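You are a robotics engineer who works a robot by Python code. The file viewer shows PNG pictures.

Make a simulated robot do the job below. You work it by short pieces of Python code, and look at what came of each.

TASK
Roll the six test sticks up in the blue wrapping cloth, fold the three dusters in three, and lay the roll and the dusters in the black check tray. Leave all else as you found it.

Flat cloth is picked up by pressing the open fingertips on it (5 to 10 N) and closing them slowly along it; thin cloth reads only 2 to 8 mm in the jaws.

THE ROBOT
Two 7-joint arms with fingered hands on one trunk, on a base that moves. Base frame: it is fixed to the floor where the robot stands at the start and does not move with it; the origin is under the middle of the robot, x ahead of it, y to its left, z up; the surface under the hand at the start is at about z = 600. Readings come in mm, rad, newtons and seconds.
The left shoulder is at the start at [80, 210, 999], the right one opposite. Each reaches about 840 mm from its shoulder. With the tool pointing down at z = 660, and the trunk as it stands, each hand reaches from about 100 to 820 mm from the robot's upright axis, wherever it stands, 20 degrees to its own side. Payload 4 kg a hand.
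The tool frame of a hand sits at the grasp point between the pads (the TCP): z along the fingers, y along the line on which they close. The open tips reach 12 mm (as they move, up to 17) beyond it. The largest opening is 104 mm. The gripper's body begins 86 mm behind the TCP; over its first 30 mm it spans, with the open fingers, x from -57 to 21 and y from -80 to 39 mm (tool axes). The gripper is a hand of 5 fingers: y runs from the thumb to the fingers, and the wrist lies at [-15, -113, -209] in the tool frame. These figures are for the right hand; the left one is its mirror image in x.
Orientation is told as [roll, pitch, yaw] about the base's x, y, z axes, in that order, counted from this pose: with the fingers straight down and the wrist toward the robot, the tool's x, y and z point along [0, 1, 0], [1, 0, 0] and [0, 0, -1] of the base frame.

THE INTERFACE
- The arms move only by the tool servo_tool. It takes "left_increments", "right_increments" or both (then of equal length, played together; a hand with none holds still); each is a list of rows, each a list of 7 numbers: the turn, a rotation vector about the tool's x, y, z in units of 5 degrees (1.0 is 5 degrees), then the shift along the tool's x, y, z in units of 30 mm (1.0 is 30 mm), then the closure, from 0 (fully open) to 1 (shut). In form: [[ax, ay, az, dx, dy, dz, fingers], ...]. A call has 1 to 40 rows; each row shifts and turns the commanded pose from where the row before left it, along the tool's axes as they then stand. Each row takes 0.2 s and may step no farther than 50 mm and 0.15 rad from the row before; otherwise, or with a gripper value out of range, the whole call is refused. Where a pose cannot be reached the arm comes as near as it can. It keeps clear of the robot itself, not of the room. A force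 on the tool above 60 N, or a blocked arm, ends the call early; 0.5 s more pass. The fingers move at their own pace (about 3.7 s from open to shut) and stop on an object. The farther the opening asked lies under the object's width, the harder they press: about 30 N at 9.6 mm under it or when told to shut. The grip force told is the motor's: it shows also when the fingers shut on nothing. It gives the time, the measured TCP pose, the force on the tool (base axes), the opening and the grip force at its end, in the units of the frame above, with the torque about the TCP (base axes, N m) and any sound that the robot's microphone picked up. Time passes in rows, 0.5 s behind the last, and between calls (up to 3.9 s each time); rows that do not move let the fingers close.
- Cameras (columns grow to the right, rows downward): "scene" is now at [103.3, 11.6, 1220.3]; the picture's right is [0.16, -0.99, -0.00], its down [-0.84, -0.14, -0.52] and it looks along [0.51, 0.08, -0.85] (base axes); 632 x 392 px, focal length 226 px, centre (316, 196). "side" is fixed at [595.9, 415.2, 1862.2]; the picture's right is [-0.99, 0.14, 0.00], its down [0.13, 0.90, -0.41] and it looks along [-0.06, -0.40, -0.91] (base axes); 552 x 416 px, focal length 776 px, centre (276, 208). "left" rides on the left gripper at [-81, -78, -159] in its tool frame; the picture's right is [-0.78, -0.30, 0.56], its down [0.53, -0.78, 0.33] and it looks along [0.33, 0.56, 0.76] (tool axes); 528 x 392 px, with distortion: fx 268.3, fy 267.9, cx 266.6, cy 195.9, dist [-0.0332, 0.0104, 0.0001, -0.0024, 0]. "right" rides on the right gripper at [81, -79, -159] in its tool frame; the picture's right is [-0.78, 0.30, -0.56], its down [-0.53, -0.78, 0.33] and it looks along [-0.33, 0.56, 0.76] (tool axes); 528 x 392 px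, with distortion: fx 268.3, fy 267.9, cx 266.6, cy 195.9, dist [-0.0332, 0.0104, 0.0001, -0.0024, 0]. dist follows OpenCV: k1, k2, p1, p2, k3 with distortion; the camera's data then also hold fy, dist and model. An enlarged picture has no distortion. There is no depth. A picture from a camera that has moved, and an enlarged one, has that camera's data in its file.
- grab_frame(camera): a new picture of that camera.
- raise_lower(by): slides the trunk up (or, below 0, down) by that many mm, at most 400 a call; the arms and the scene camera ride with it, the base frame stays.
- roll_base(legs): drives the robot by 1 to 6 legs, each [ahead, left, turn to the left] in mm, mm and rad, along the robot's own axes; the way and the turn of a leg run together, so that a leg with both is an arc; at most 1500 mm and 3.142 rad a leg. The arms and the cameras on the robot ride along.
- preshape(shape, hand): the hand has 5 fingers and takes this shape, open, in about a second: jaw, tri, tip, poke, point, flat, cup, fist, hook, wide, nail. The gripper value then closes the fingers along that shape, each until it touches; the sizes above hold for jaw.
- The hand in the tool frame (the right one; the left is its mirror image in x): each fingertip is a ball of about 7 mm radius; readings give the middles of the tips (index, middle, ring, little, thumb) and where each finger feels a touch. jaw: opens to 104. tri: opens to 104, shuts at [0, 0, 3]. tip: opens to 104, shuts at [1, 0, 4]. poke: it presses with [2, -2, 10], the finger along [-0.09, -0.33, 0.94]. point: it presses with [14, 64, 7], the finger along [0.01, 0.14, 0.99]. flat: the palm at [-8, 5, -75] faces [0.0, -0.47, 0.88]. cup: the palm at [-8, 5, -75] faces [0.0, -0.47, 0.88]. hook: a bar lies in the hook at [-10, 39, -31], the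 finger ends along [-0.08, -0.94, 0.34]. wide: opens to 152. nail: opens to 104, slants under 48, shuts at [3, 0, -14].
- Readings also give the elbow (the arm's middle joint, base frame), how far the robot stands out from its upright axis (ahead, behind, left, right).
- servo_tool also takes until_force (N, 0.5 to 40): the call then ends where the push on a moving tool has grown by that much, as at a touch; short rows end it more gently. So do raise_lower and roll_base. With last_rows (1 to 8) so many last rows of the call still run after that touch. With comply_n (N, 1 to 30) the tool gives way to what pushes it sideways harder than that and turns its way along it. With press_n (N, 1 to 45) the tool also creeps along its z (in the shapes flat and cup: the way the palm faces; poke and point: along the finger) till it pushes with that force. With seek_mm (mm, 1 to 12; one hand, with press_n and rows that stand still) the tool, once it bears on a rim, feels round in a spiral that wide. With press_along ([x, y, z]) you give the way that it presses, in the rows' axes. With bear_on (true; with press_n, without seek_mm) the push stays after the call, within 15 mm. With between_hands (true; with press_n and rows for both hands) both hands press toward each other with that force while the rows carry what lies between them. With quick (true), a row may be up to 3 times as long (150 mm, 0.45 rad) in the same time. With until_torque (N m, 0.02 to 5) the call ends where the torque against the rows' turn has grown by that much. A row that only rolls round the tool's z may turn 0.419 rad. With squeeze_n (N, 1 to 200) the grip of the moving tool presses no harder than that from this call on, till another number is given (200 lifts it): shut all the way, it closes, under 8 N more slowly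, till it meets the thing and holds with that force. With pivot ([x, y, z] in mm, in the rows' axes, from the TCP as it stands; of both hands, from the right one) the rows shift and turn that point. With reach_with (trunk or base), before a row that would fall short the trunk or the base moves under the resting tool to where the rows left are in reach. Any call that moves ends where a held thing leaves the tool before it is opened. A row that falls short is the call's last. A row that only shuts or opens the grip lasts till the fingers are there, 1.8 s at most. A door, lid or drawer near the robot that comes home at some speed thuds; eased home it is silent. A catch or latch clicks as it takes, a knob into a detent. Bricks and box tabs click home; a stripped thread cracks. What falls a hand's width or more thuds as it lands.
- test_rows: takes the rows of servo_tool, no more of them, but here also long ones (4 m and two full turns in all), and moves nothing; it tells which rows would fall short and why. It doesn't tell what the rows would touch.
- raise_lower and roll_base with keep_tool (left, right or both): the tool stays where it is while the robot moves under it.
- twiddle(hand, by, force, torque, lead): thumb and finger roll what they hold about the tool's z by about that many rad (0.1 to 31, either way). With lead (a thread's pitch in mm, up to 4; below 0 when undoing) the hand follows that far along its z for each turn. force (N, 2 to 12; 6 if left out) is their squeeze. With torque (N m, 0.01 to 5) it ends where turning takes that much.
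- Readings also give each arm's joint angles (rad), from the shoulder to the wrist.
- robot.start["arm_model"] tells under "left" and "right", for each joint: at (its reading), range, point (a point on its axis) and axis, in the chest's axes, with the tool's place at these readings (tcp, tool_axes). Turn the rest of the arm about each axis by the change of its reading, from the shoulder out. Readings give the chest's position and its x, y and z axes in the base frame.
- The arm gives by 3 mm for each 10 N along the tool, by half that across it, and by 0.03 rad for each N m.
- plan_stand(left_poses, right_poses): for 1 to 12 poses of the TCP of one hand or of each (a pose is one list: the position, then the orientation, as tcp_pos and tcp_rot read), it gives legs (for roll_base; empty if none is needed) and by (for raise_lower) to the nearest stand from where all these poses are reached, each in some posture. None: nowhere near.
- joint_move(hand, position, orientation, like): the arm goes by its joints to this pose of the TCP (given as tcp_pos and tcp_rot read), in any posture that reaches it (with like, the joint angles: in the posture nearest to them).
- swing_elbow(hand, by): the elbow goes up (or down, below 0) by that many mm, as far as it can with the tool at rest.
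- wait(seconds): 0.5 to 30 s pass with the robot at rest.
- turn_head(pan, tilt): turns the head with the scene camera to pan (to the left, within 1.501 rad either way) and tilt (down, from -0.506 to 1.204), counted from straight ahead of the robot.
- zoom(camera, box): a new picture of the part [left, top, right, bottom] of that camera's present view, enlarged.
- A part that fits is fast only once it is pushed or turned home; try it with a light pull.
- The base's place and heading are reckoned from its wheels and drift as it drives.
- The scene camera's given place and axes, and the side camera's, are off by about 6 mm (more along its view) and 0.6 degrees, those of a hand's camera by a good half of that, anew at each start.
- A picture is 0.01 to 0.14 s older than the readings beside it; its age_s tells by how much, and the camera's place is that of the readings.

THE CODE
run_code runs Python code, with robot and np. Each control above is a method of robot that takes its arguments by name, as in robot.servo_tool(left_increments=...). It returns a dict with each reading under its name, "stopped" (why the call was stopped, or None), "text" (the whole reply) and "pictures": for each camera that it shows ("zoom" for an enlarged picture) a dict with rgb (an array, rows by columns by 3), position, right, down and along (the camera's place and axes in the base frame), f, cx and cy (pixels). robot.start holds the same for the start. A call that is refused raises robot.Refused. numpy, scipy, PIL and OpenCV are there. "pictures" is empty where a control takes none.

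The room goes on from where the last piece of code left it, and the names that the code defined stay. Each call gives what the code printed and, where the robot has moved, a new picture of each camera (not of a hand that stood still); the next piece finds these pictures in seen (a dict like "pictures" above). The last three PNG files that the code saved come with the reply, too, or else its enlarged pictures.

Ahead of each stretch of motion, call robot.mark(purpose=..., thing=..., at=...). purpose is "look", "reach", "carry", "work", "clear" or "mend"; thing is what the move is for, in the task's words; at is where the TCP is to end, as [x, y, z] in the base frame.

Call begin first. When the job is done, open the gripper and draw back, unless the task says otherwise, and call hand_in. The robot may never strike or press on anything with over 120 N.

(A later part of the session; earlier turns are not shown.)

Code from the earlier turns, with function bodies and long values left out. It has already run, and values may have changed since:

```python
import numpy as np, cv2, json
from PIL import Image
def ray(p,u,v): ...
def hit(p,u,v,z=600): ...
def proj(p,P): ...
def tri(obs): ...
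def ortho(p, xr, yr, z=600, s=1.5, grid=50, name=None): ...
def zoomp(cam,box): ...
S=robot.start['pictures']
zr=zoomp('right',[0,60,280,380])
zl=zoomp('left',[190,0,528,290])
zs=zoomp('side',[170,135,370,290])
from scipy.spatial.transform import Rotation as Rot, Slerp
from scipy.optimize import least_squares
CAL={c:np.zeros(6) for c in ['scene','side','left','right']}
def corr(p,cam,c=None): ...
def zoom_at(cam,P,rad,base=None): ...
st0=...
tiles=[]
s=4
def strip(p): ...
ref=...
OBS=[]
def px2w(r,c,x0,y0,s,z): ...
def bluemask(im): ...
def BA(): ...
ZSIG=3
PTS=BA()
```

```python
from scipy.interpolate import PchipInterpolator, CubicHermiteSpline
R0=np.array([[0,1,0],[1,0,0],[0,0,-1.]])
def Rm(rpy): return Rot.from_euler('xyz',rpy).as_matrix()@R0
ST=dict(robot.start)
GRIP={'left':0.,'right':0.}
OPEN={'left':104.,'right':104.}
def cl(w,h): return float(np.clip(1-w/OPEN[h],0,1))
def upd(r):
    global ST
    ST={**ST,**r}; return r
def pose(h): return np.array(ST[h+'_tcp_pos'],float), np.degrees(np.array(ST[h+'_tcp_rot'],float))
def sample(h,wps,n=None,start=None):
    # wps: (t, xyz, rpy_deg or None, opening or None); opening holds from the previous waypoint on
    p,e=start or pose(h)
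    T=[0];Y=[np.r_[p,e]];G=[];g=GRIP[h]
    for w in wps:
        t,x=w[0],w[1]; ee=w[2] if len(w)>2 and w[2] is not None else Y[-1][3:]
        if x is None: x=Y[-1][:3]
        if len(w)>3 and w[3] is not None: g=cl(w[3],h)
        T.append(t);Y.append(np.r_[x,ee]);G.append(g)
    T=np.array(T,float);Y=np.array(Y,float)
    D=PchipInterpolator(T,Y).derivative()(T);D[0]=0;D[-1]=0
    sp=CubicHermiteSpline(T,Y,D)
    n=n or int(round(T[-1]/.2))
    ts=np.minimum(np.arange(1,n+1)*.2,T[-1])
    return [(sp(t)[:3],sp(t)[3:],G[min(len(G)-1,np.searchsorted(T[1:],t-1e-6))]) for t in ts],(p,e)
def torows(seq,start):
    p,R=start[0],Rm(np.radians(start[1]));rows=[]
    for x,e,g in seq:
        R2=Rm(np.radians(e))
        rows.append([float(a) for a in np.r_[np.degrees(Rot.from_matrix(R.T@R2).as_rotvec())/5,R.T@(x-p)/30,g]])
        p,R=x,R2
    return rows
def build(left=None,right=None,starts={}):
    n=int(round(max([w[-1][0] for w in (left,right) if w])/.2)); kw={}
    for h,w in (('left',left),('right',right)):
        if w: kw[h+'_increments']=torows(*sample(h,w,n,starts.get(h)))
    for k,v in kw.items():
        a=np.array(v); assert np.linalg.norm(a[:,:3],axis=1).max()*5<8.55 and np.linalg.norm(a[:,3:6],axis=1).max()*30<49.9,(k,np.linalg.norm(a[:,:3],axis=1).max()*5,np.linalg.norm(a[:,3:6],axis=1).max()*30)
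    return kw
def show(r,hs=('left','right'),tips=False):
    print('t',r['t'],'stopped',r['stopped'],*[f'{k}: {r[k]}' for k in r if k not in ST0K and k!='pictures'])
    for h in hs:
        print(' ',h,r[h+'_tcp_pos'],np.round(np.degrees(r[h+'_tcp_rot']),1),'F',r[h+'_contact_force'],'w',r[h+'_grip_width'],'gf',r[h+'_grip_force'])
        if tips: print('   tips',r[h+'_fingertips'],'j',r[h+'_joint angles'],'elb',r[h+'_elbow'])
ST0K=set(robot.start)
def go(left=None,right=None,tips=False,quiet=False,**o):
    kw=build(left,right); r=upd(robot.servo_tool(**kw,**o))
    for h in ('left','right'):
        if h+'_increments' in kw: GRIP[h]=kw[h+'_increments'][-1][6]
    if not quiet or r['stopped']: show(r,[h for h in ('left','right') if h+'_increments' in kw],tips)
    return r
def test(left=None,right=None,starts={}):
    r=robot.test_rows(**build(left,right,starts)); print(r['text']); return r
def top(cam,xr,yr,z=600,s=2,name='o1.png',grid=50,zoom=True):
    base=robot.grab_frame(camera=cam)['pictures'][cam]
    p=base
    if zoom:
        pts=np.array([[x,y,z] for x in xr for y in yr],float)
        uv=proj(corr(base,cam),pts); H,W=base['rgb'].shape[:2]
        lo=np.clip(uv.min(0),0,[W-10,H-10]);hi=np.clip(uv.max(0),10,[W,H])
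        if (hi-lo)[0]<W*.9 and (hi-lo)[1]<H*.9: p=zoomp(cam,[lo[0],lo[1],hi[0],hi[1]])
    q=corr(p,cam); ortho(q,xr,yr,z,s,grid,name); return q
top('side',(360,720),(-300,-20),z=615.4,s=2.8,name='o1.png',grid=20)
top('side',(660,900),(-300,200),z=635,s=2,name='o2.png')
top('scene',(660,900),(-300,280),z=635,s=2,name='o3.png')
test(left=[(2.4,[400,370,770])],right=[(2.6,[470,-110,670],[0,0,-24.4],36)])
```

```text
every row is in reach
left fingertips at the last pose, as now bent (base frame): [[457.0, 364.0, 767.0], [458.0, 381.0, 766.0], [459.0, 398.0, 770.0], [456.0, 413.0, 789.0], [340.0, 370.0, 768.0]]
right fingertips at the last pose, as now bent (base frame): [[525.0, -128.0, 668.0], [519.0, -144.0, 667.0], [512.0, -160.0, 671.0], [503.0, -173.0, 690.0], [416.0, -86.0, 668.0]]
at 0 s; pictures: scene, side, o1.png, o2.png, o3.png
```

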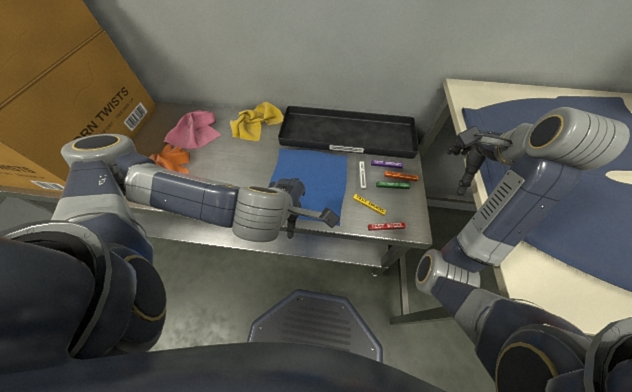

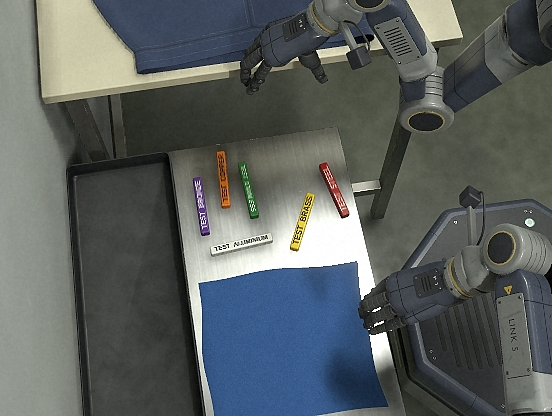

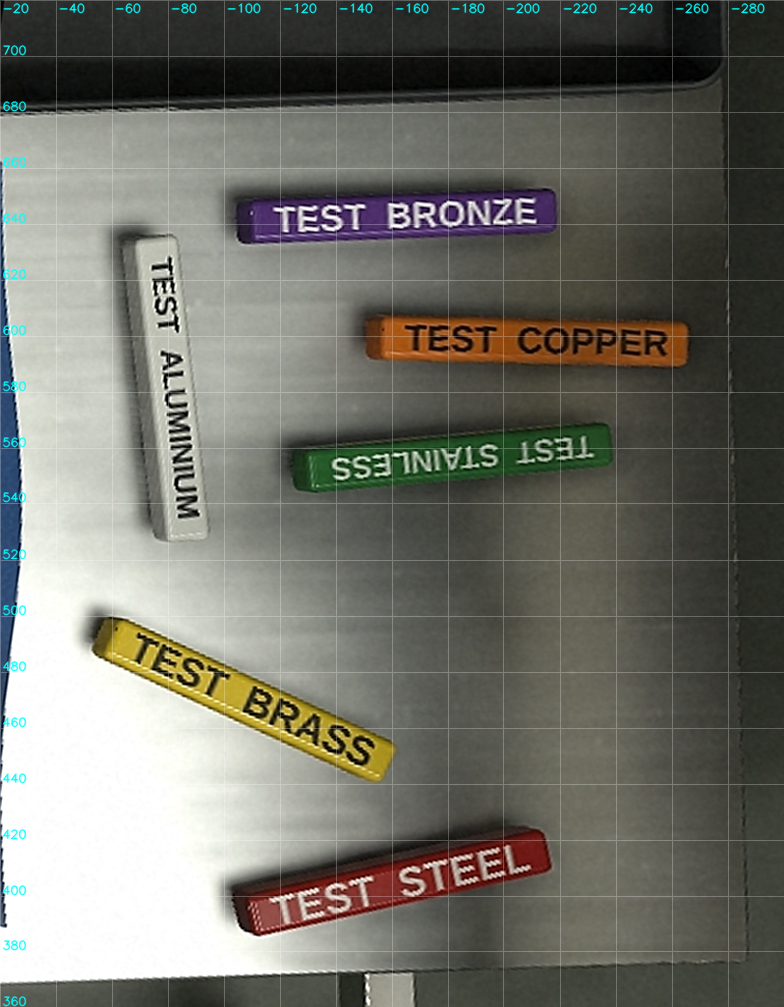

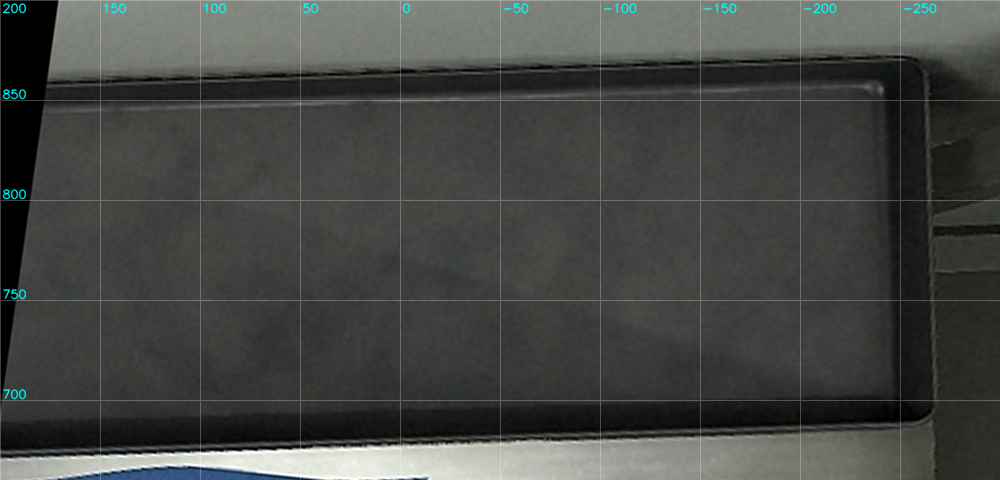

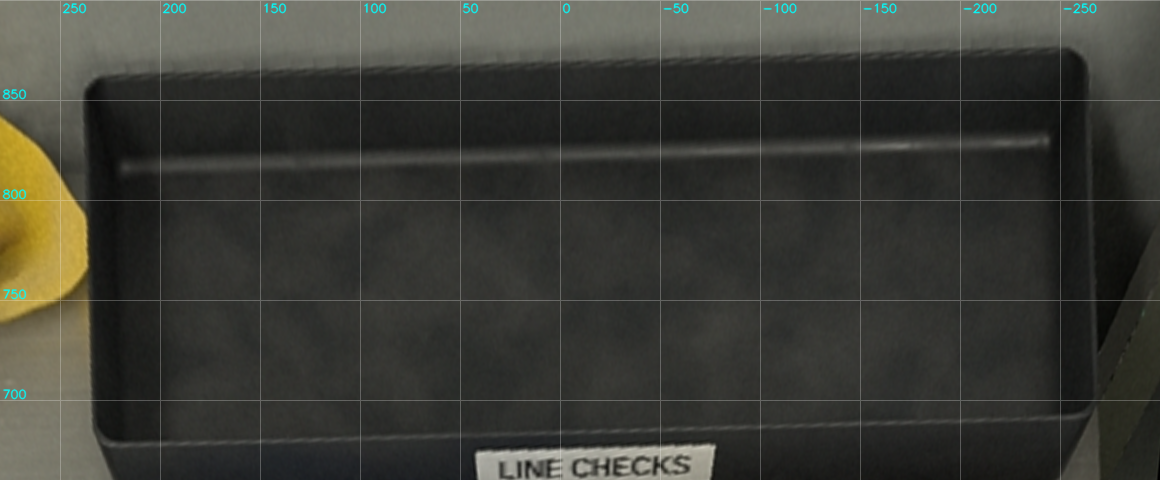

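```python
sc=corr(S['scene'],'scene');sd=corr(S['side'],'side');rc=corr(S['right'],'right')
X,e=tri([(sc,444.5,78.5),(sd,42,99),(rc,352,41)]);print(X,e)
for u,v in [(462,38),(250,68)]: print(hit(sd,u,v,X[2]))
for u,v in [(500,290),(480,200)]: print(hit(sc,u,v,X[2]))
print('carton base',hit(sc,162,104,600),hit(sc,135,145,600))
print('table back',hit(sc,200,104,600),hit(sc,270,107,600))
# base front
for z in (150,200,250,300): print(z,hit(sc,298,290,z),hit(sc,345,298,z),hit(sd,385,300,z))
Image.fromarray(zoomp('scene',[0,0,240,240])['rgb']).save('o1.png')
Image.fromarray(zoomp('scene',[150,200,480,392])['rgb']).save('o2.png')
```

```text
[ 869.33715191 -300.85224289  798.49600875] [1.851438496400641, 0.6389451885058332, 2.4043110322942343]
[ 173.86814563 -322.82668265  798.49600875]
[ 531.59301679 -312.65914741  798.49600875]
[ 220.21818405 -309.25214218  798.49600875]
[ 408.08291815 -314.12787969  798.49600875]
carton base [825.64074135 779.18164614 600.        ] [589.16241522 758.08577683 600.        ]
table back [852.68155966 620.78950613 600.        ] [883.62734356 322.05965739 600.        ]
150 [255.46348987 101.73377228 150.        ] [ 255.95370622 -107.26708357  150.        ] [266.51963373 -81.8213631  150.        ]
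200 [248.37645373  97.26460866 200.        ] [ 248.84386293 -102.01254989  200.        ] [276.11540281 -67.35693188 200.        ]
250 [241.2894176   92.79544505 250.        ] [241.73401963 -96.75801621 250.        ] [285.71117188 -52.89250065 250.        ]
300 [234.20238147  88.32628143 300.        ] [234.62417634 -91.50348253 300.        ] [295.30694095 -38.42806943 300.        ]
at 0 s; pictures: o1.png, o2.png
```

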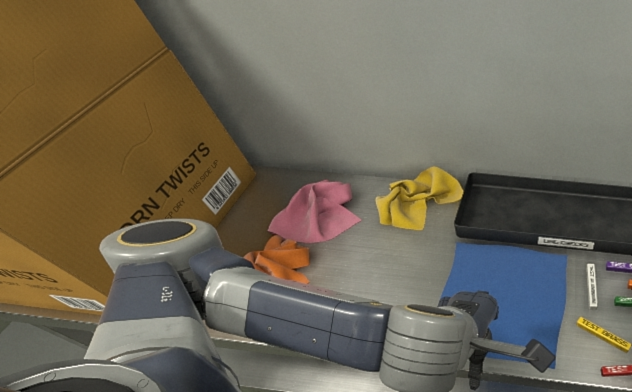

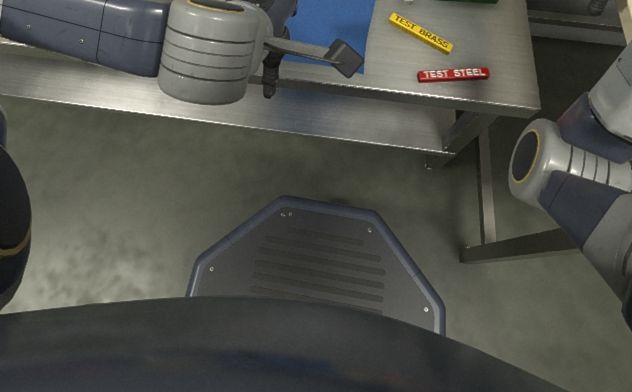

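```python
AM=robot.start['arm_model']
def fk(h,q,chest=None):
    m=AM[h];R=np.eye(3);t=np.zeros(3);pts=[];axs=[]
    for i in range(7):
        p=R@np.array(m['point'][i])+t;a=R@np.array(m['axis'][i]);a/=np.linalg.norm(a)
        pts.append(p);axs.append(a)
        Q=Rot.from_rotvec(a*(q[i]-m['at'][i])).as_matrix()
        R=Q@R;t=Q@(t-p)+p
    tcp=R@np.array(m['tcp'])+t;T=R@np.array(m['tool_axes']).T
    C=np.array(ST['chest axes']).T;c=np.array(ST['chest position'] if chest is None else chest)
    return C@tcp+c,C@T,np.array(pts)@C.T+c,np.array(axs)@C.T
def ik(h,q,x,e,chest=None,it=30):
    q=np.array(q,float);lo,hi=np.array(AM[h]['range']).T;Rt=Rm(np.radians(e))
    for _ in range(it):
        p,R,pts,ax=fk(h,q,chest)
        err=np.r_[(x-p)/300,Rot.from_matrix(Rt@R.T).as_rotvec()]
        if np.linalg.norm(err)<1e-4:break
        J=np.vstack([np.cross(ax,p-pts).T/300,ax.T])
        for k in range(2):
            dq=J.T@np.linalg.solve(J@J.T+1e-4*np.eye(6),err)
            bad=(q+dq<lo)|(q+dq>hi); J[:,bad]=0
        q=np.clip(q+dq*min(1,.2/max(abs(dq).max(),1e-9)),lo,hi)
    return q,np.linalg.norm(err),pts
def simulate(h,targets,chest=None,q=None,start=None):
    q=np.array(ST[h+'_joint angles'] if q is None else q);p,R,_,_=fk(h,q,chest);e=pose(h)[1] if start is None else start
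    for x,ee in targets:
        for a in np.linspace(0,1,16)[1:]:
            q,err,pts=ik(h,q,p+(np.array(x)-p)*a,e+(np.array(ee)-e)*a,chest)
        p,e=np.array(x,float),np.array(ee,float)
        print(x,ee,'err %.3f'%err,'elbow',pts[3].round(),'wrist',pts[5].round(),'q',q.round(2))
    return q
tg=[([470,-110,613],[0,0,-24]),([442,-155,613],[0,0,12]),([582,-78,613],[0,0,96]),([479,-148,613],[0,0,12]),([485,98,615],[0,0,0]),([598,-178,613],[0,0,0])]
for hh in (0,100,160):
    print(hh);simulate('right',tg,chest=[2.3,.1,999+hh])
```

```text
0
[470, -110, 613] [0, 0, -24] err 0.000 elbow [ 116. -205.  701.] wrist [360. -78. 822.] q [-0.26  0.19 -0.21  1.74 -0.45 -1.49  0.83]
[442, -155, 613] [0, 0, 12] err 0.000 elbow [  60. -211.  699.] wrist [ 334. -193.  822.] q [-0.02  0.   -0.04  1.92  0.09 -1.29 -0.14]
[582, -78, 613] [0, 0, 96] err 0.000 elbow [ 310. -214.  805.] wrist [ 609. -189.  822.] q [ 0.01  0.94 -0.14  0.63  0.76 -1.58 -1.6 ]
[479, -148, 613] [0, 0, 12] err 0.000 elbow [  98. -210.  699.] wrist [ 371. -186.  822.] q [-0.05  0.13 -0.04  1.8   0.08 -1.29 -0.12]
[485, 98, 615] [0, 0, 0] err 0.000 elbow [ 194. -141.  730.] wrist [372.  83. 824.] q [-0.59  0.52 -0.3   1.32 -0.34 -1.4   0.87]
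[598, -178, 613] [0, 0, 0] err 0.000 elbow [ 201. -212.  724.] wrist [ 485. -193.  822.] q [ 0.01  0.48 -0.07  1.36 -0.01 -1.19  0.07]
100
[470, -110, 613] [0, 0, -24] err 0.000 elbow [  92. -211.  799.] wrist [360. -78. 822.] q [-0.24  0.1  -0.22  1.48 -0.5  -1.19  0.98]
[442, -155, 613] [0, 0, 12] err 0.000 elbow [  35. -213.  802.] wrist [ 334. -193.  822.] q [-0.06 -0.08 -0.01  1.66  0.11 -0.93 -0.18]
[582, -78, 613] [0, 0, 96] err 0.000 elbow [ 328. -202.  930.] wrist [ 609. -189.  822.] q [-0.04  1.04 -0.06  0.1   0.74 -1.26 -1.89]
[479, -148, 613] [0, 0, 12] err 0.000 elbow [  72. -210.  799.] wrist [ 371. -186.  822.] q [-0.1   0.04  0.02  1.54  0.09 -0.94 -0.16]
[485, 98, 615] [0, 0, 0] err 0.000 elbow [ 177. -146.  822.] wrist [372.  83. 824.] q [-0.63  0.46 -0.26  1.07 -0.42 -1.12  1.  ]
[598, -178, 613] [0, 0, 0] err 0.000 elbow [ 184. -210.  817.] wrist [ 485. -193.  822.] q [-0.01  0.42 -0.05  1.1  -0.02 -0.88  0.07]
160
[470, -110, 613] [0, 0, -24] err 0.000 elbow [  93. -211.  859.] wrist [360. -78. 822.] q [-0.24  0.11 -0.23  1.28 -0.55 -1.02  1.1 ]
[442, -155, 613] [0, 0, 12] err 0.000 elbow [  37. -213.  862.] wrist [ 334. -193.  822.] q [-0.06 -0.08 -0.01  1.45  0.13 -0.74 -0.21]
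[582, -78, 613] [0, 0, 96] err 0.093 elbow [ 307. -226.  963.] wrist [ 577. -188.  837.] q [ 0.02  0.91 -0.6   0.2   1.24 -1.13 -1.89]
[479, -148, 613] [0, 0, 12] err 0.000 elbow [  75. -225.  859.] wrist [ 371. -186.  822.] q [ 0.67  0.06 -0.81  1.34  0.12 -0.74 -0.12]
[485, 98, 615] [0, 0, 0] err 0.000 elbow [ 229. -171.  901.] wrist [372.  83. 824.] q [-0.36  0.58 -0.91  0.84 -0.19 -0.99  1.33]
[598, -178, 613] [0, 0, 0] err 0.000 elbow [ 207. -282.  896.] wrist [ 485. -193.  822.] q [ 0.41  0.54 -0.9   0.87  0.17 -0.65  0.45]
at 0 s; pictures: none, as the robot has not moved
```

```python
robot.mark(purpose='reach',thing='test stick (brass)',at=[470,-110,613])
r=go(left=[(2.6,[410,360,760],None,40)],right=[(1.2,[474,-175,765],[0,0,-12],34),(2.6,[470,-110,655],[0,0,-24.4])],tips=True)
print(r['text'])
```

```text
t 3.7 stopped None left joints allow a turn about the tool's z of: [3.316, -2.269] right joints allow a turn about the tool's z of: [2.793, -4.189]
  left [408.4, 359.2, 760.1] [0.  0.2 0. ] F [1.4, -0.4, 0.5] w 40.8 gf 0.0
   tips [[-6.4, 26.9, 3.6], [10.1, 26.4, 3.5], [26.8, 28.8, -0.1], [43.1, 29.7, -11.7], [-0.4, -27.7, 3.0]] j [1.674, 1.641, -1.747, 2.073, 1.22, -0.805, 0.553] elb [30.0, 505.0, 1026.0]
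  right [469.7, -109.4, 655.9] [ -0.1  -0.1 -24.5] F [-1.7, -1.4, 1.1] w 32.7 gf 0.1
   tips [[5.9, 24.4, 3.3], [-10.5, 23.9, 3.8], [-26.4, 25.2, -0.1], [-43.2, 27.3, -12.0], [0.1, -24.8, 3.4]] j [-0.265, 0.253, -0.211, 1.817, -0.445, -1.627, 0.784] elb [135.0, -199.0, 706.0]
t: 3.7
left_tcp_pos: [408.4, 359.2, 760.1]
left_tcp_rot: [0.0, 0.004, 0.0]
left_contact_force: [1.4, -0.4, 0.5]
left_ft_torque: [0.26, 0.19, 0.03]
left_grip_width: 40.8
left_grip_force: 0.0
left_shape: jaw
left_fingertips: [[-6.4, 26.9, 3.6], [10.1, 26.4, 3.5], [26.8, 28.8, -0.1], [43.1, 29.7, -11.7], [-0.4, -27.7, 3.0]]
left_joint angles: [1.674, 1.641, -1.747, 2.073, 1.22, -0.805, 0.553]
left_elbow: [30.0, 505.0, 1026.0]
right_tcp_pos: [469.7, -109.4, 655.9]
right_tcp_rot: [-0.002, -0.002, -0.428]
right_contact_force: [-1.7, -1.4, 1.1]
right_ft_torque: [0.1, -0.16, 0.21]
right_grip_width: 32.7
right_grip_force: 0.1
right_shape: jaw
right_fingertips: [[5.9, 24.4, 3.3], [-10.5, 23.9, 3.8], [-26.4, 25.2, -0.1], [-43.2, 27.3, -12.0], [0.1, -24.8, 3.4]]
right_joint angles: [-0.265, 0.253, -0.211, 1.817, -0.445, -1.627, 0.784]
right_elbow: [135.0, -199.0, 706.0]
left joints allow a turn about the tool's z of: [3.316, -2.269]
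right joints allow a turn about the tool's z of: [2.793, -4.189]
trunk travel left (down, up): [-374.0, 466.0]
robot x, y, heading: [-0.1, 2.2, 0.002]
stands out: [520.0, 270.0, 570.0, 290.0]
chest position: [1.6, 1.2, 1001.6]
chest axes: [[1.0, 0.0, -0.0016], [0.0, 1.0, -0.0012], [0.0016, 0.0012, 1.0]]
head pan, tilt: [0.162, 1.021]
at 4 s; pictures: scene, right, left, side
```

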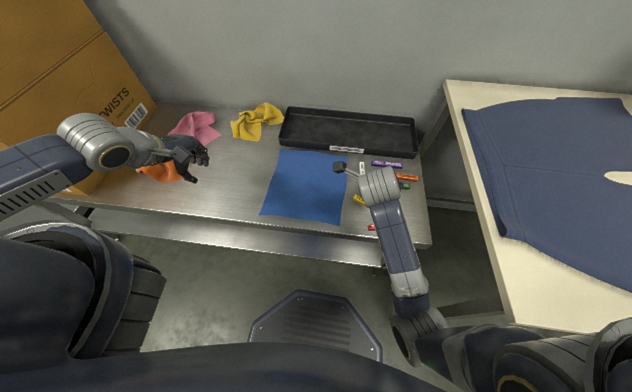

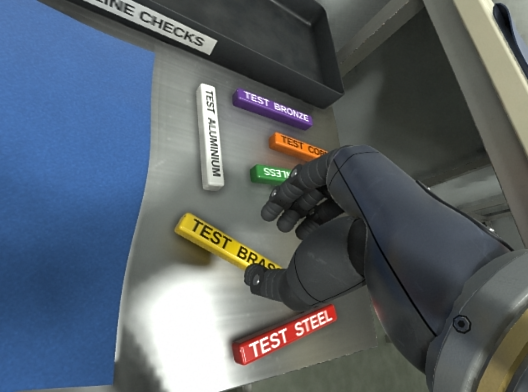

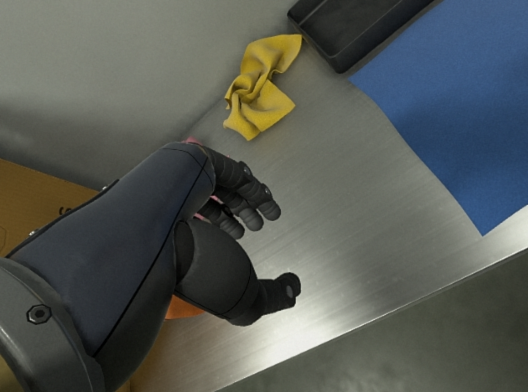

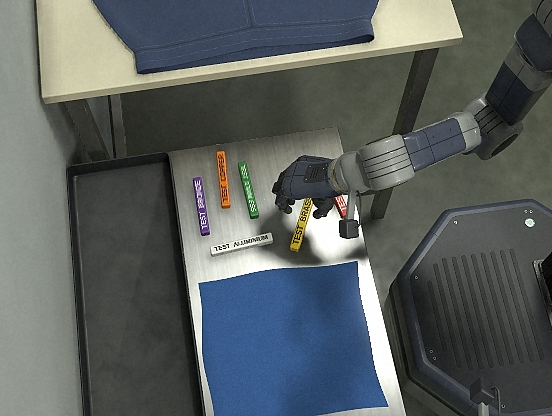

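```python
def add_sticks(cam,names,thr=.85):
    base=robot.grab_frame(camera=cam)['pictures'][cam]
    for n in names:
        x,y,a,ims=st0[n]
        zp=zoom_at(cam,[x,y,615],70,base)
        if zp is None: continue
        im=ortho(zp,(x-75,x+75),(y-75,y+75),z=615,s=4,grid=0)
        rx,ry,ra=ref[n]; d=np.array([np.sin(np.radians(ra)),-np.cos(np.radians(ra))])
        for k,off in enumerate([-28,28]):
            c=np.array([rx,ry])+d*off
            r0=int(round((x+75-c[0])*4));c0=int(round((y+75-c[1])*4));h=70
            T=cv2.cvtColor(ims['side'][1],cv2.COLOR_RGB2GRAY).astype(np.float32)[r0-h:r0+h,c0-h:c0+h]
            rr,cc=np.mgrid[-h:h,-h:h]; wx=-rr/4;wy=-cc/4
            M=((abs(wx*d[0]+wy*d[1])<15)&(abs(-wx*d[1]+wy*d[0])<5.5)).astype(np.float32)
            R=np.nan_to_num(cv2.matchTemplate(cv2.cvtColor(im,cv2.COLOR_RGB2GRAY).astype(np.float32),T,cv2.TM_CCOEFF_NORMED,mask=M),nan=0,posinf=0,neginf=0);R[R>1.01]=0
            W=np.zeros_like(R);W[max(0,r0-h-70):r0-h+70,max(0,c0-h-70):c0-h+70]=1;R*=W
            i,j=np.unravel_index(R.argmax(),R.shape);P=px2w(i+h,j+h,x,y,4,615)
            if R.max()>thr:
                uv=proj(zp,P);OBS.append((cam,strip(zp),uv,f'{n}{k}'));print(n,k,round(float(R.max()),2),(hit(corr(zp,cam),*uv,615.4)-PTS[f'{n}{k}']).round(1))
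CORN={'cFR':(665,-25,1,-1),'cNR':(388,-25,-1,-1),'cNL':(384,224,-1,1),'cFL':(660,224,1,1)}
def add_corner(cam,n):
    x,y,dx,dy=CORN[n]
    zp=zoom_at(cam,[x,y,600],40)
    im=ortho(zp,(x-30,x+30),(y-30,y+30),z=601,s=4,grid=0)
    m=cv2.morphologyEx(bluemask(im).astype(np.uint8),cv2.MORPH_OPEN,np.ones((3,3)))
    rr,cc=np.nonzero(m); X=x+30-(rr+.5)/4;Y=y+30-(cc+.5)/4
    i=np.argmax(X*dx+Y*dy); P=np.array([X[i]+dx*.2,Y[i]+dy*.2,601]); uv=proj(zp,P); print(n,cam,hit(corr(zp,cam),*uv,600.3).round(1))
    OBS.append((cam,strip(zp),uv,n))
add_sticks('right',list(st0))
for cam,n in [('right','cFR'),('left','cNL'),('left','cFL'),('scene','cFL'),('scene','cNL')]: add_corner(cam,n)
PTS=BA()
for i in PTS: print(i,np.round(PTS[i],1))
# fingertips drawn in the hand picture
def tipsw(h):
    p,e=pose(h); return p+np.array(ST[h+'_fingertips'])@Rm(np.radians(e)).T
zp=zoomp('right',[220,160,340,320]);q=corr(zp,'right');im=zp['rgb'].copy()
for P in tipsw('right'):
    u,v=proj(q,P); rad=7*q['f']/np.linalg.norm(P-q['position']); cv2.circle(im,(int(u),int(v)),int(rad),(0,255,0),1)
Image.fromarray(im).save('o1.png')
```

```text
bronze 0 0.95 [-1.1 -0.1 -0. ]
bronze 1 0.93 [-0.8 -0.3 -0. ]
copper 0 0.95 [-1.  0. -0.]
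stainless 0 0.92 [-1.2 -0.  -0. ]
brass 0 0.94 [-1.3  0.3 -0. ]
steel 0 0.96 [-1.3  0.6 -0. ]
steel 1 0.96 [-1.3  0.5 -0. ]
alu 0 0.96 [-1.2  0.2 -0. ]
alu 1 0.96 [-1.4  0.2 -0. ]
cFR right [662.2 -26.  600.3]
cNL left [381.  224.8 600.3]
cFL left [660.  224.3 600.3]
cFL scene [661.4 225.6 600.3]
cNL scene [382.3 224.8 600.3]
scene [ 3.7 -0.5 -3.3] [-0.02  0.64 -0.2 ]
side [ 1.3 -1.5 -1.2] [ 0.06  0.2  -0.08]
left [-0.7 -0.5  3.7] [-0.15 -0.19 -0.21]
right [-1.8 -0.3 -4.6] [-0.18 -0.28 -0.2 ]
table [599.13048483  16.51196016] cost 8.5305955885652
alu0 [609.5 -73.  615.6]
alu1 [554.  -78.9 615.6]
brass0 [481.2 -83.6 615.6]
brass1 [ 458.2 -134.7  615.7]
bronze0 [ 642.3 -132.   615.6]
bronze1 [ 644.3 -188.   615.7]
cFL [659.1 226.  600.7]
cFR [662.6 -24.5 600.4]
cNL [380.9 225.  600.6]
cNR [386.  -25.6 600.5]
copper0 [ 598.3 -181.1  615.6]
copper1 [ 597.2 -237.   615.6]
stainless0 [ 554.  -154.5  615.7]
stainless1 [ 558.5 -210.6  615.6]
steel0 [ 398.8 -133.7  615.6]
steel1 [ 410.2 -188.8  615.6]
at 4 s; pictures: o1.png
```

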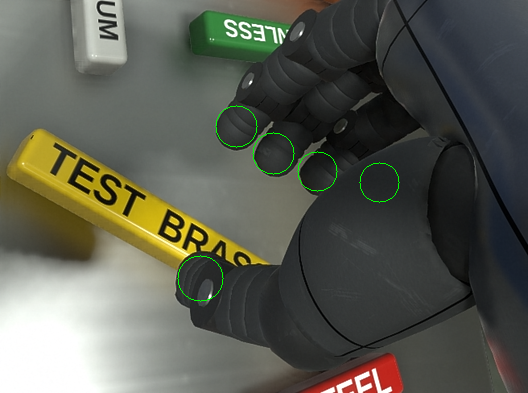

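```python
zp=zoomp('side',[262,145,362,230]);q=corr(zp,'side');im=zp['rgb'].copy()
for P in tipsw('right'):
    u,v=proj(q,P); rad=7*q['f']/np.linalg.norm(P-q['position']); cv2.circle(im,(int(u),int(v)),int(rad),(0,255,0),1)
Image.fromarray(im).resize((1104,832),Image.LANCZOS).save('o1.png')
zp=zoomp('scene',[130,120,235,195]);q=corr(zp,'scene');im=zp['rgb'].copy()
for P in tipsw('left'):
    u,v=proj(q,P); rad=7*q['f']/np.linalg.norm(P-q['position']); cv2.circle(im,(int(u),int(v)),int(rad),(0,255,0),1)
Image.fromarray(im).resize((1264,784),Image.LANCZOS).save('o2.png')
```

```text
at 4 s; pictures: o1.png, o2.png
```

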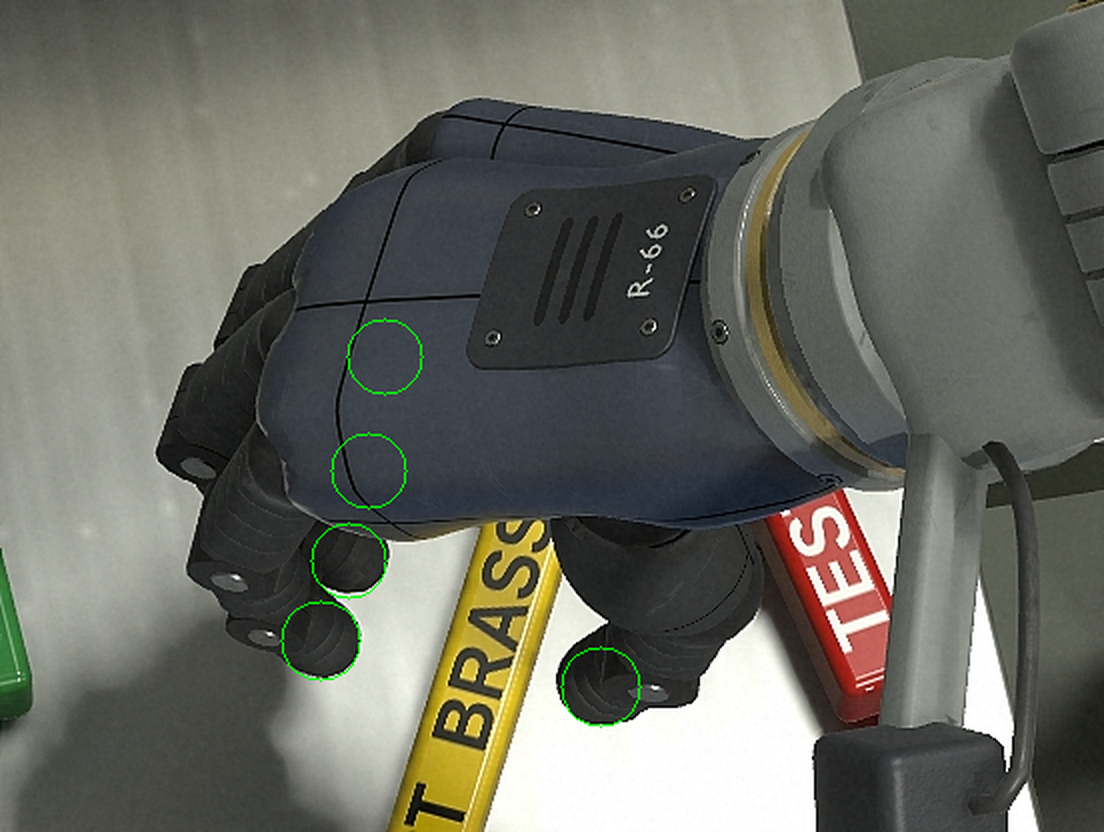

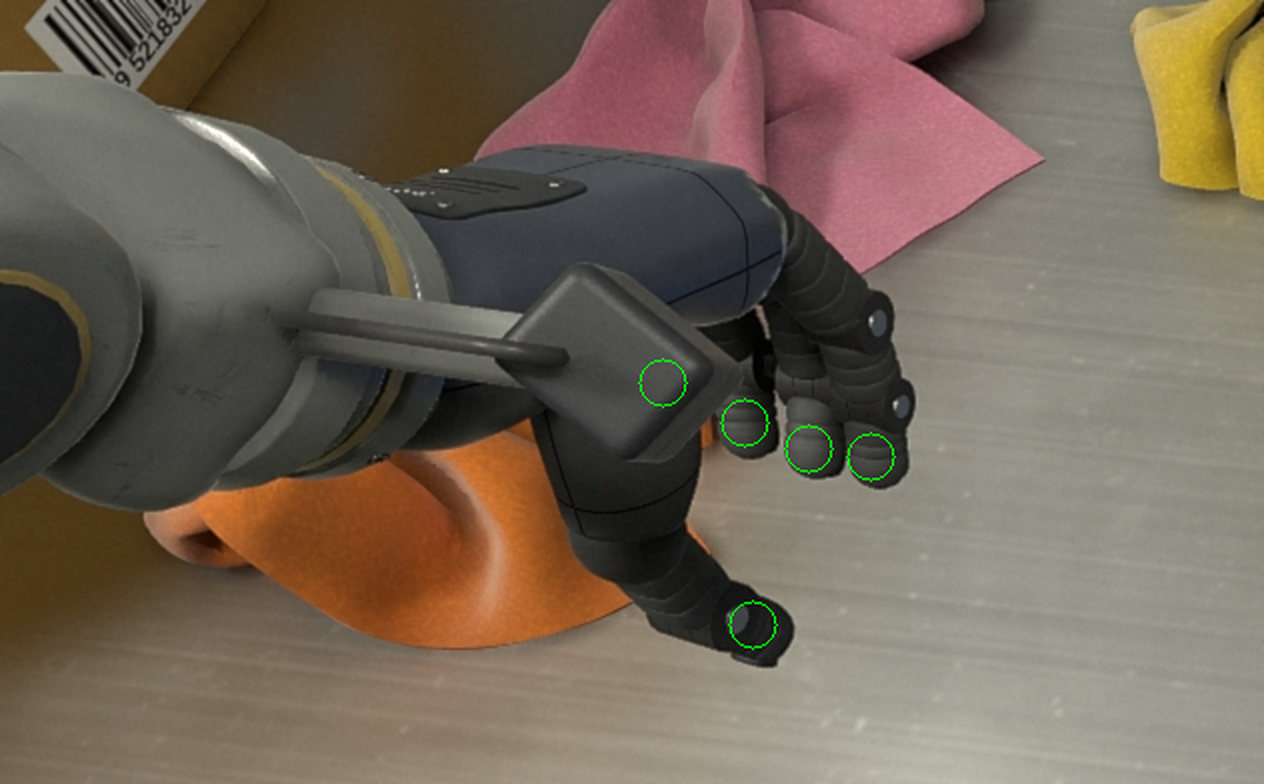

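```python
r=go(right=[(1.0,[469.8,-109.5,612.5],[0,0,-24.4])])
r=go(right=[(0.2,None,None,0)],squeeze_n=14,tips=True)
```

```text
t 5.1 stopped None right joints allow a turn about the tool's z of: [2.618, -4.189]
  right [469.7, -110.3, 612.5] [ -0.1  -0.1 -24.5] F [-1.5, -0.8, 2.2] w 32.7 gf 0.0
t 6.8 stopped None left_mean force: [1.27, -0.45, 0.42] right_mean force: [-1.36, -0.84, 2.57] right_touch: [[6.3, 8.1, 3.7], [-11.6, 5.3, 3.4], [-27.5, 3.5, 0.0], None, [1.6, -8.9, 2.4]] right joints allow a turn about the tool's z of: [2.618, -4.189]
  right [469.3, -109.9, 612.5] [ -0.1  -0.1 -24.5] F [-0.8, -0.8, 2.3] w 9.5 gf 13.9
   tips [[6.0, 11.2, 3.4], [-11.6, 11.0, 4.1], [-26.9, 9.8, -0.3], [-43.3, 8.9, -11.7], [1.4, -13.9, 3.3]] j [-0.26, 0.178, -0.211, 1.737, -0.459, -1.487, 0.841] elb [114.0, -205.0, 703.0]
at 7 s; pictures: scene, right, side
```

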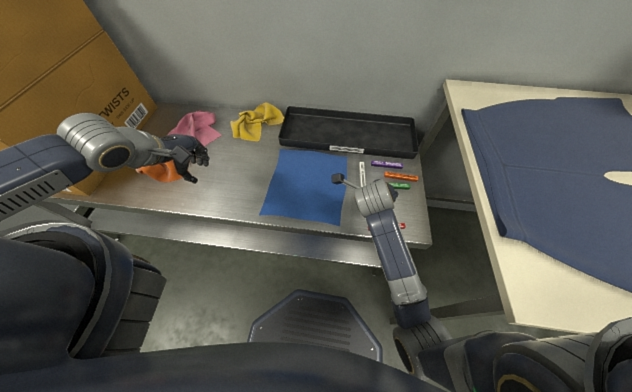

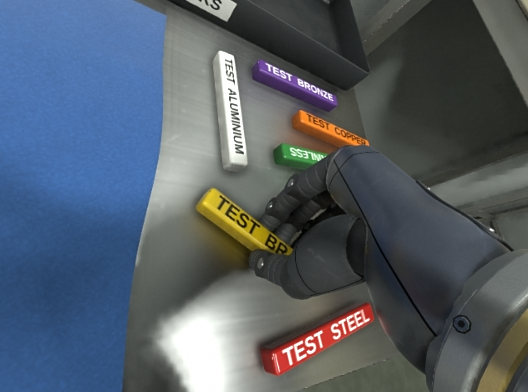

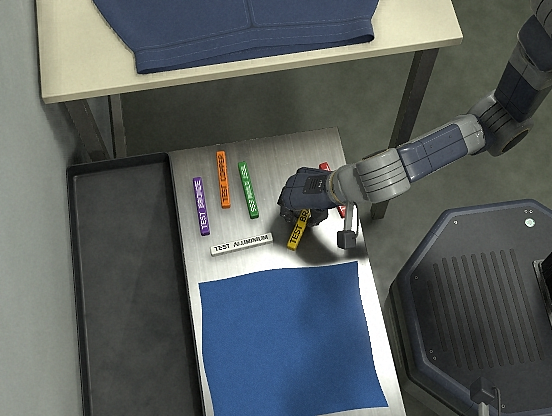

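```python
top('side',(380,560),(-230,-30),z=615.6,s=4,name='o1.png',grid=20)
Image.fromarray(zoomp('right',[180,160,340,310])['rgb']).save('o2.png')
```

```text
at 7 s; pictures: o1.png, o2.png
```

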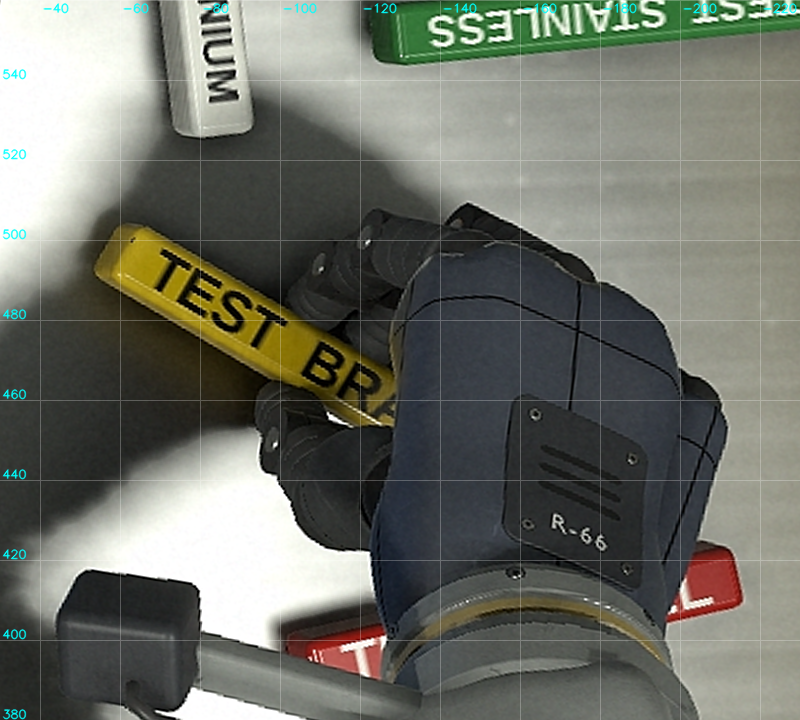

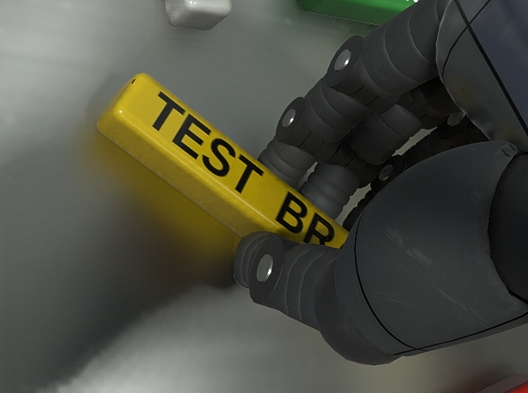

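```python
robot.mark(purpose='carry',thing='test stick (brass)',at=[447,-153,613])
r=go(right=[(0.6,[467,-115,634],[0,0,-19]),(1.6,[449,-150,632],[0,0,16]),(2.4,[447,-153.4,613],[0,0,19.5])])
robot.mark(purpose='clear',thing='test stick (brass)',at=[447,-153,650])
r=go(right=[(0.2,None,None,25)])
robot.mark(purpose='reach',thing='test stick (aluminium)',at=[582,-77,612])
r=go(right=[(0.8,[452,-151,652],[0,0,21]),(2.4,[560,-88,662],[0,0,80],34),(3.2,[581.7,-76.5,645],[0,0,96])],tips=True)
top('side',(370,660),(-250,-20),z=615.6,s=3,name='o1.png',grid=20)
```

```text
Traceback (most recent call last):
  File "code14", line 3, in <module>
    r=go(right=[(0.6,[467,-115,634],[0,0,-19]),(1.6,[449,-150,632],[0,0,16]),(2.4,[447,-153.4,613],[0,0,19.5])])
  File "code6", line 49, in go
    kw=build(left,right); r=upd(robot.servo_tool(**kw,**o))
  File "code6", line 40, in build
    a=np.array(v); assert np.linalg.norm(a[:,:3],axis=1).max()*5<8.55 and np.linalg.norm(a[:,3:6],axis=1).max()*30<49.9,(k,np.linalg.norm(a[:,:3],axis=1).max()*5,np.linalg.norm(a[:,3:6],axis=1).max()*30)
                          ^^^^^^^^^^^^^^^^^^^^^^^^^^^^^^^^^^^^^^^^^^^^^^^^^^^^^^^^^^^^^^^^^^^^^^^^^^^^^^^^^^^^^^^^^^^^^
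AssertionError: ('right_increments', np.float64(9.329938109308097), np.float64(10.562242302346007))
at 7 s; pictures: none, as the robot has not moved
```

```python
def build(left=None,right=None,starts={}):
    T=max([w[-1][0] for w in (left,right) if w]); n0=int(round(T/.2))
    for n in range(n0,41):
        f=n*.2/T; kw={}
        for h,w in (('left',left),('right',right)):
            if w: kw[h+'_increments']=torows(*sample(h,[(a[0]*f,)+tuple(a[1:]) for a in w],n,starts.get(h)))
        if all(np.linalg.norm(np.array(v)[:,:3],axis=1).max()*5<8.55 and np.linalg.norm(np.array(v)[:,3:6],axis=1).max()*30<49.5 for v in kw.values()): return kw
    raise ValueError('path too long for one call')
robot.mark(purpose='carry',thing='test stick (brass)',at=[447,-153,613])
r=go(right=[(0.6,[467,-115,634],[0,0,-19]),(1.6,[449,-150,632],[0,0,14]),(2.4,[447,-153.4,613],[0,0,19.5])])
robot.mark(purpose='clear',thing='test stick (brass)',at=[452,-151,652])
r=go(right=[(0.2,None,None,25)])
robot.mark(purpose='reach',thing='test stick (aluminium)',at=[582,-77,612])
r=go(right=[(0.8,[450,-152,650],[0,0,23]),(2.4,[560,-88,662],[0,0,78],34),(3.4,[581.7,-76.5,645],[0,0,96])],tips=True)
top('side',(370,660),(-250,-20),z=615.6,s=3,name='o1.png',grid=20)
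```

```text
t 9.7 stopped None right_touch: [[5.5, 7.9, 4.3], [-11.3, 6.5, 3.9], [-27.6, 3.5, 0.1], None, [0.7, -8.8, 3.3]] right joints allow a turn about the tool's z of: [1.745, -3.491]
  right [447.8, -153.6, 612.7] [ 0.1  0.  19.7] F [-2.2, -1.4, 0.1] w 8.9 gf 14.0
t 11.1 stopped None left_mean force: [1.26, -0.46, 0.36] right_mean force: [-1.62, -1.32, 0.77] right joints allow a turn about the tool's z of: [1.745, -3.491]
  right [447.8, -153.6, 612.9] [ 0.1  0.  19.6] F [-1.4, -1.3, 0.8] w 22.1 gf 0.1
t 15.0 stopped None right joints allow a turn about the tool's z of: [3.491, -0.524]
  right [581.6, -75.8, 645.1] [-0.1 -0.1 96.2] F [-3.0, 0.4, 0.8] w 29.4 gf 0.1
   tips [[6.4, 24.0, 3.7], [-11.7, 24.2, 4.0], [-27.5, 23.7, 0.2], [-43.3, 26.5, -12.1], [0.0, -24.6, 4.5]] j [0.014, 0.941, -0.148, 0.726, 0.77, -1.653, -1.536] elb [311.0, -216.0, 809.0]
at 15 s; pictures: scene, right, side, o1.png
```

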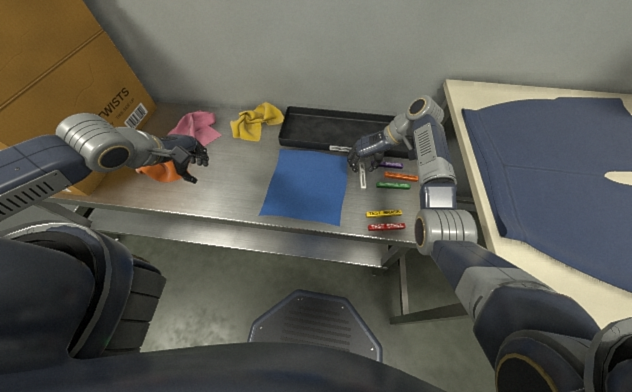

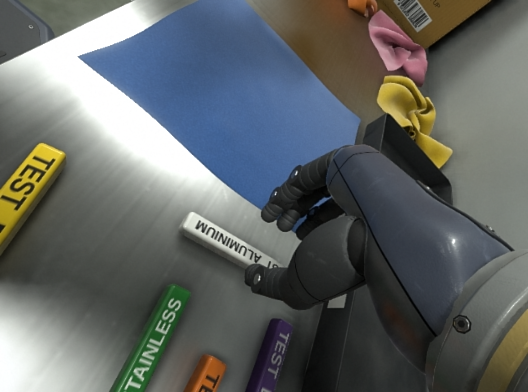

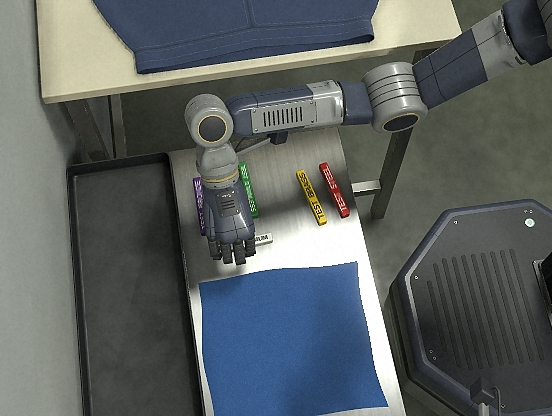

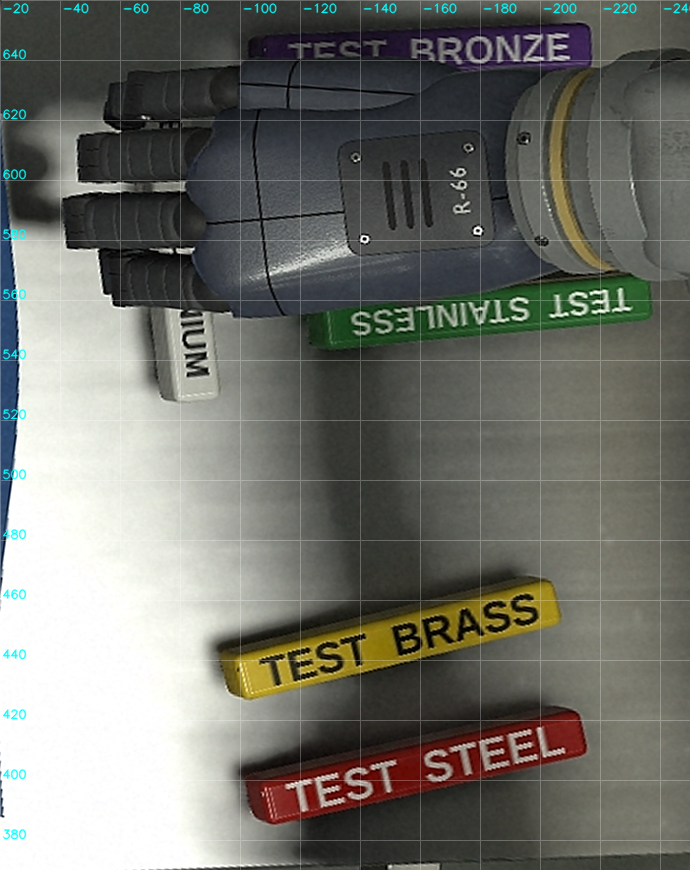

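```python
r=go(right=[(0.8,[581.8,-76.8,612.5],[0,0,96])])
r=go(right=[(0.2,None,None,0)],squeeze_n=12)
assert r['right_grip_width']>5
robot.mark(purpose='carry',thing='test stick (aluminium)',at=[489,-144,613])
r=go(right=[(0.7,[577,-79,642],[0,0,92]),(2.6,[495,-138,638],[0,0,27]),(3.4,[489,-144,613],[0,0,20])])
robot.mark(purpose='clear',thing='test stick (aluminium)',at=[447,-153,655])
r=go(right=[(0.2,None,None,25)])
robot.mark(purpose='reach',thing='three test sticks (steel, brass, aluminium)',at=[447,-153,613])
r=go(right=[(0.6,[487,-144.5,643],[0,0,19.5]),(1.4,[447,-153,652],[0,0,13],104)])
r=upd(robot.preshape(shape='wide',hand='right'));OPEN['right']=152.;GRIP['right']=0;show(r,['right'],True)
top('side',(370,660),(-250,-20),z=615.6,s=3,name='o1.png',grid=20)
```

```text
t 16.3 stopped None right_touch: [None, None, None, None, [3.4, -28.6, 13.2]] right joints allow a turn about the tool's z of: [3.491, -0.349]
  right [581.4, -76.9, 612.8] [ 0.  0. 96.] F [-2.8, -0.4, 2.3] w 29.7 gf 0.0
t 17.8 stopped None left_mean force: [0.77, -1.25, 0.74] right_mean force: [-2.8, -0.07, 2.49] right_touch: [[6.0, 8.6, 4.4], [-9.9, 5.2, 3.8], [-26.8, 2.7, 2.0], None, [1.6, -10.5, 3.2]] right joints allow a turn about the tool's z of: [3.491, -0.349]
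  right [581.4, -76.9, 612.6] [ 0.   0.  96.1] F [-3.1, -0.1, 1.7] w 9.2 gf 11.6
t 22.0 stopped None right_touch: [[5.6, 7.8, 4.5], [-11.0, 5.5, 4.0], [-28.4, 4.1, 0.4], None, [-1.5, -10.1, 2.9]] right joints allow a turn about the tool's z of: [3.491, -3.142]
  right [488.7, -143.8, 612.6] [ 0.   0.2 20.1] F [-0.1, 0.0, -0.4] w 8.9 gf 12.3
t 23.4 stopped None left_mean force: [0.81, -1.31, 0.65] right_mean force: [-0.1, -0.03, -0.37] right joints allow a turn about the tool's z of: [3.491, -3.142]
  right [488.6, -143.9, 612.7] [ 0.   0.2 20.1] F [-0.1, 0.0, -0.4] w 23.2 gf 0.1
t 25.3 stopped None right joints allow a turn about the tool's z of: [1.396, -3.665]
  right [446.9, -153.4, 651.5] [ 0.1 -0.2 12.8] F [0.0, -0.7, 1.8] w 101.0 gf 0.1
t 26.2 stopped None
  right [447.4, -152.7, 652.0] [ 0.1 -0.2 12.8] F [-1.2, -1.0, 1.1] w 151.2 gf 0.0
   tips [[5.7, 82.3, -13.8], [-11.7, 82.8, -11.8], [-26.5, 81.8, -16.0], [-45.2, 76.2, -35.0], [0.9, -82.7, -15.4]] j [-0.021, 0.08, -0.044, 1.986, 0.103, -1.422, -0.14] elb [84.0, -211.0, 701.0]
at 26 s; pictures: scene, right, side, o1.png
```

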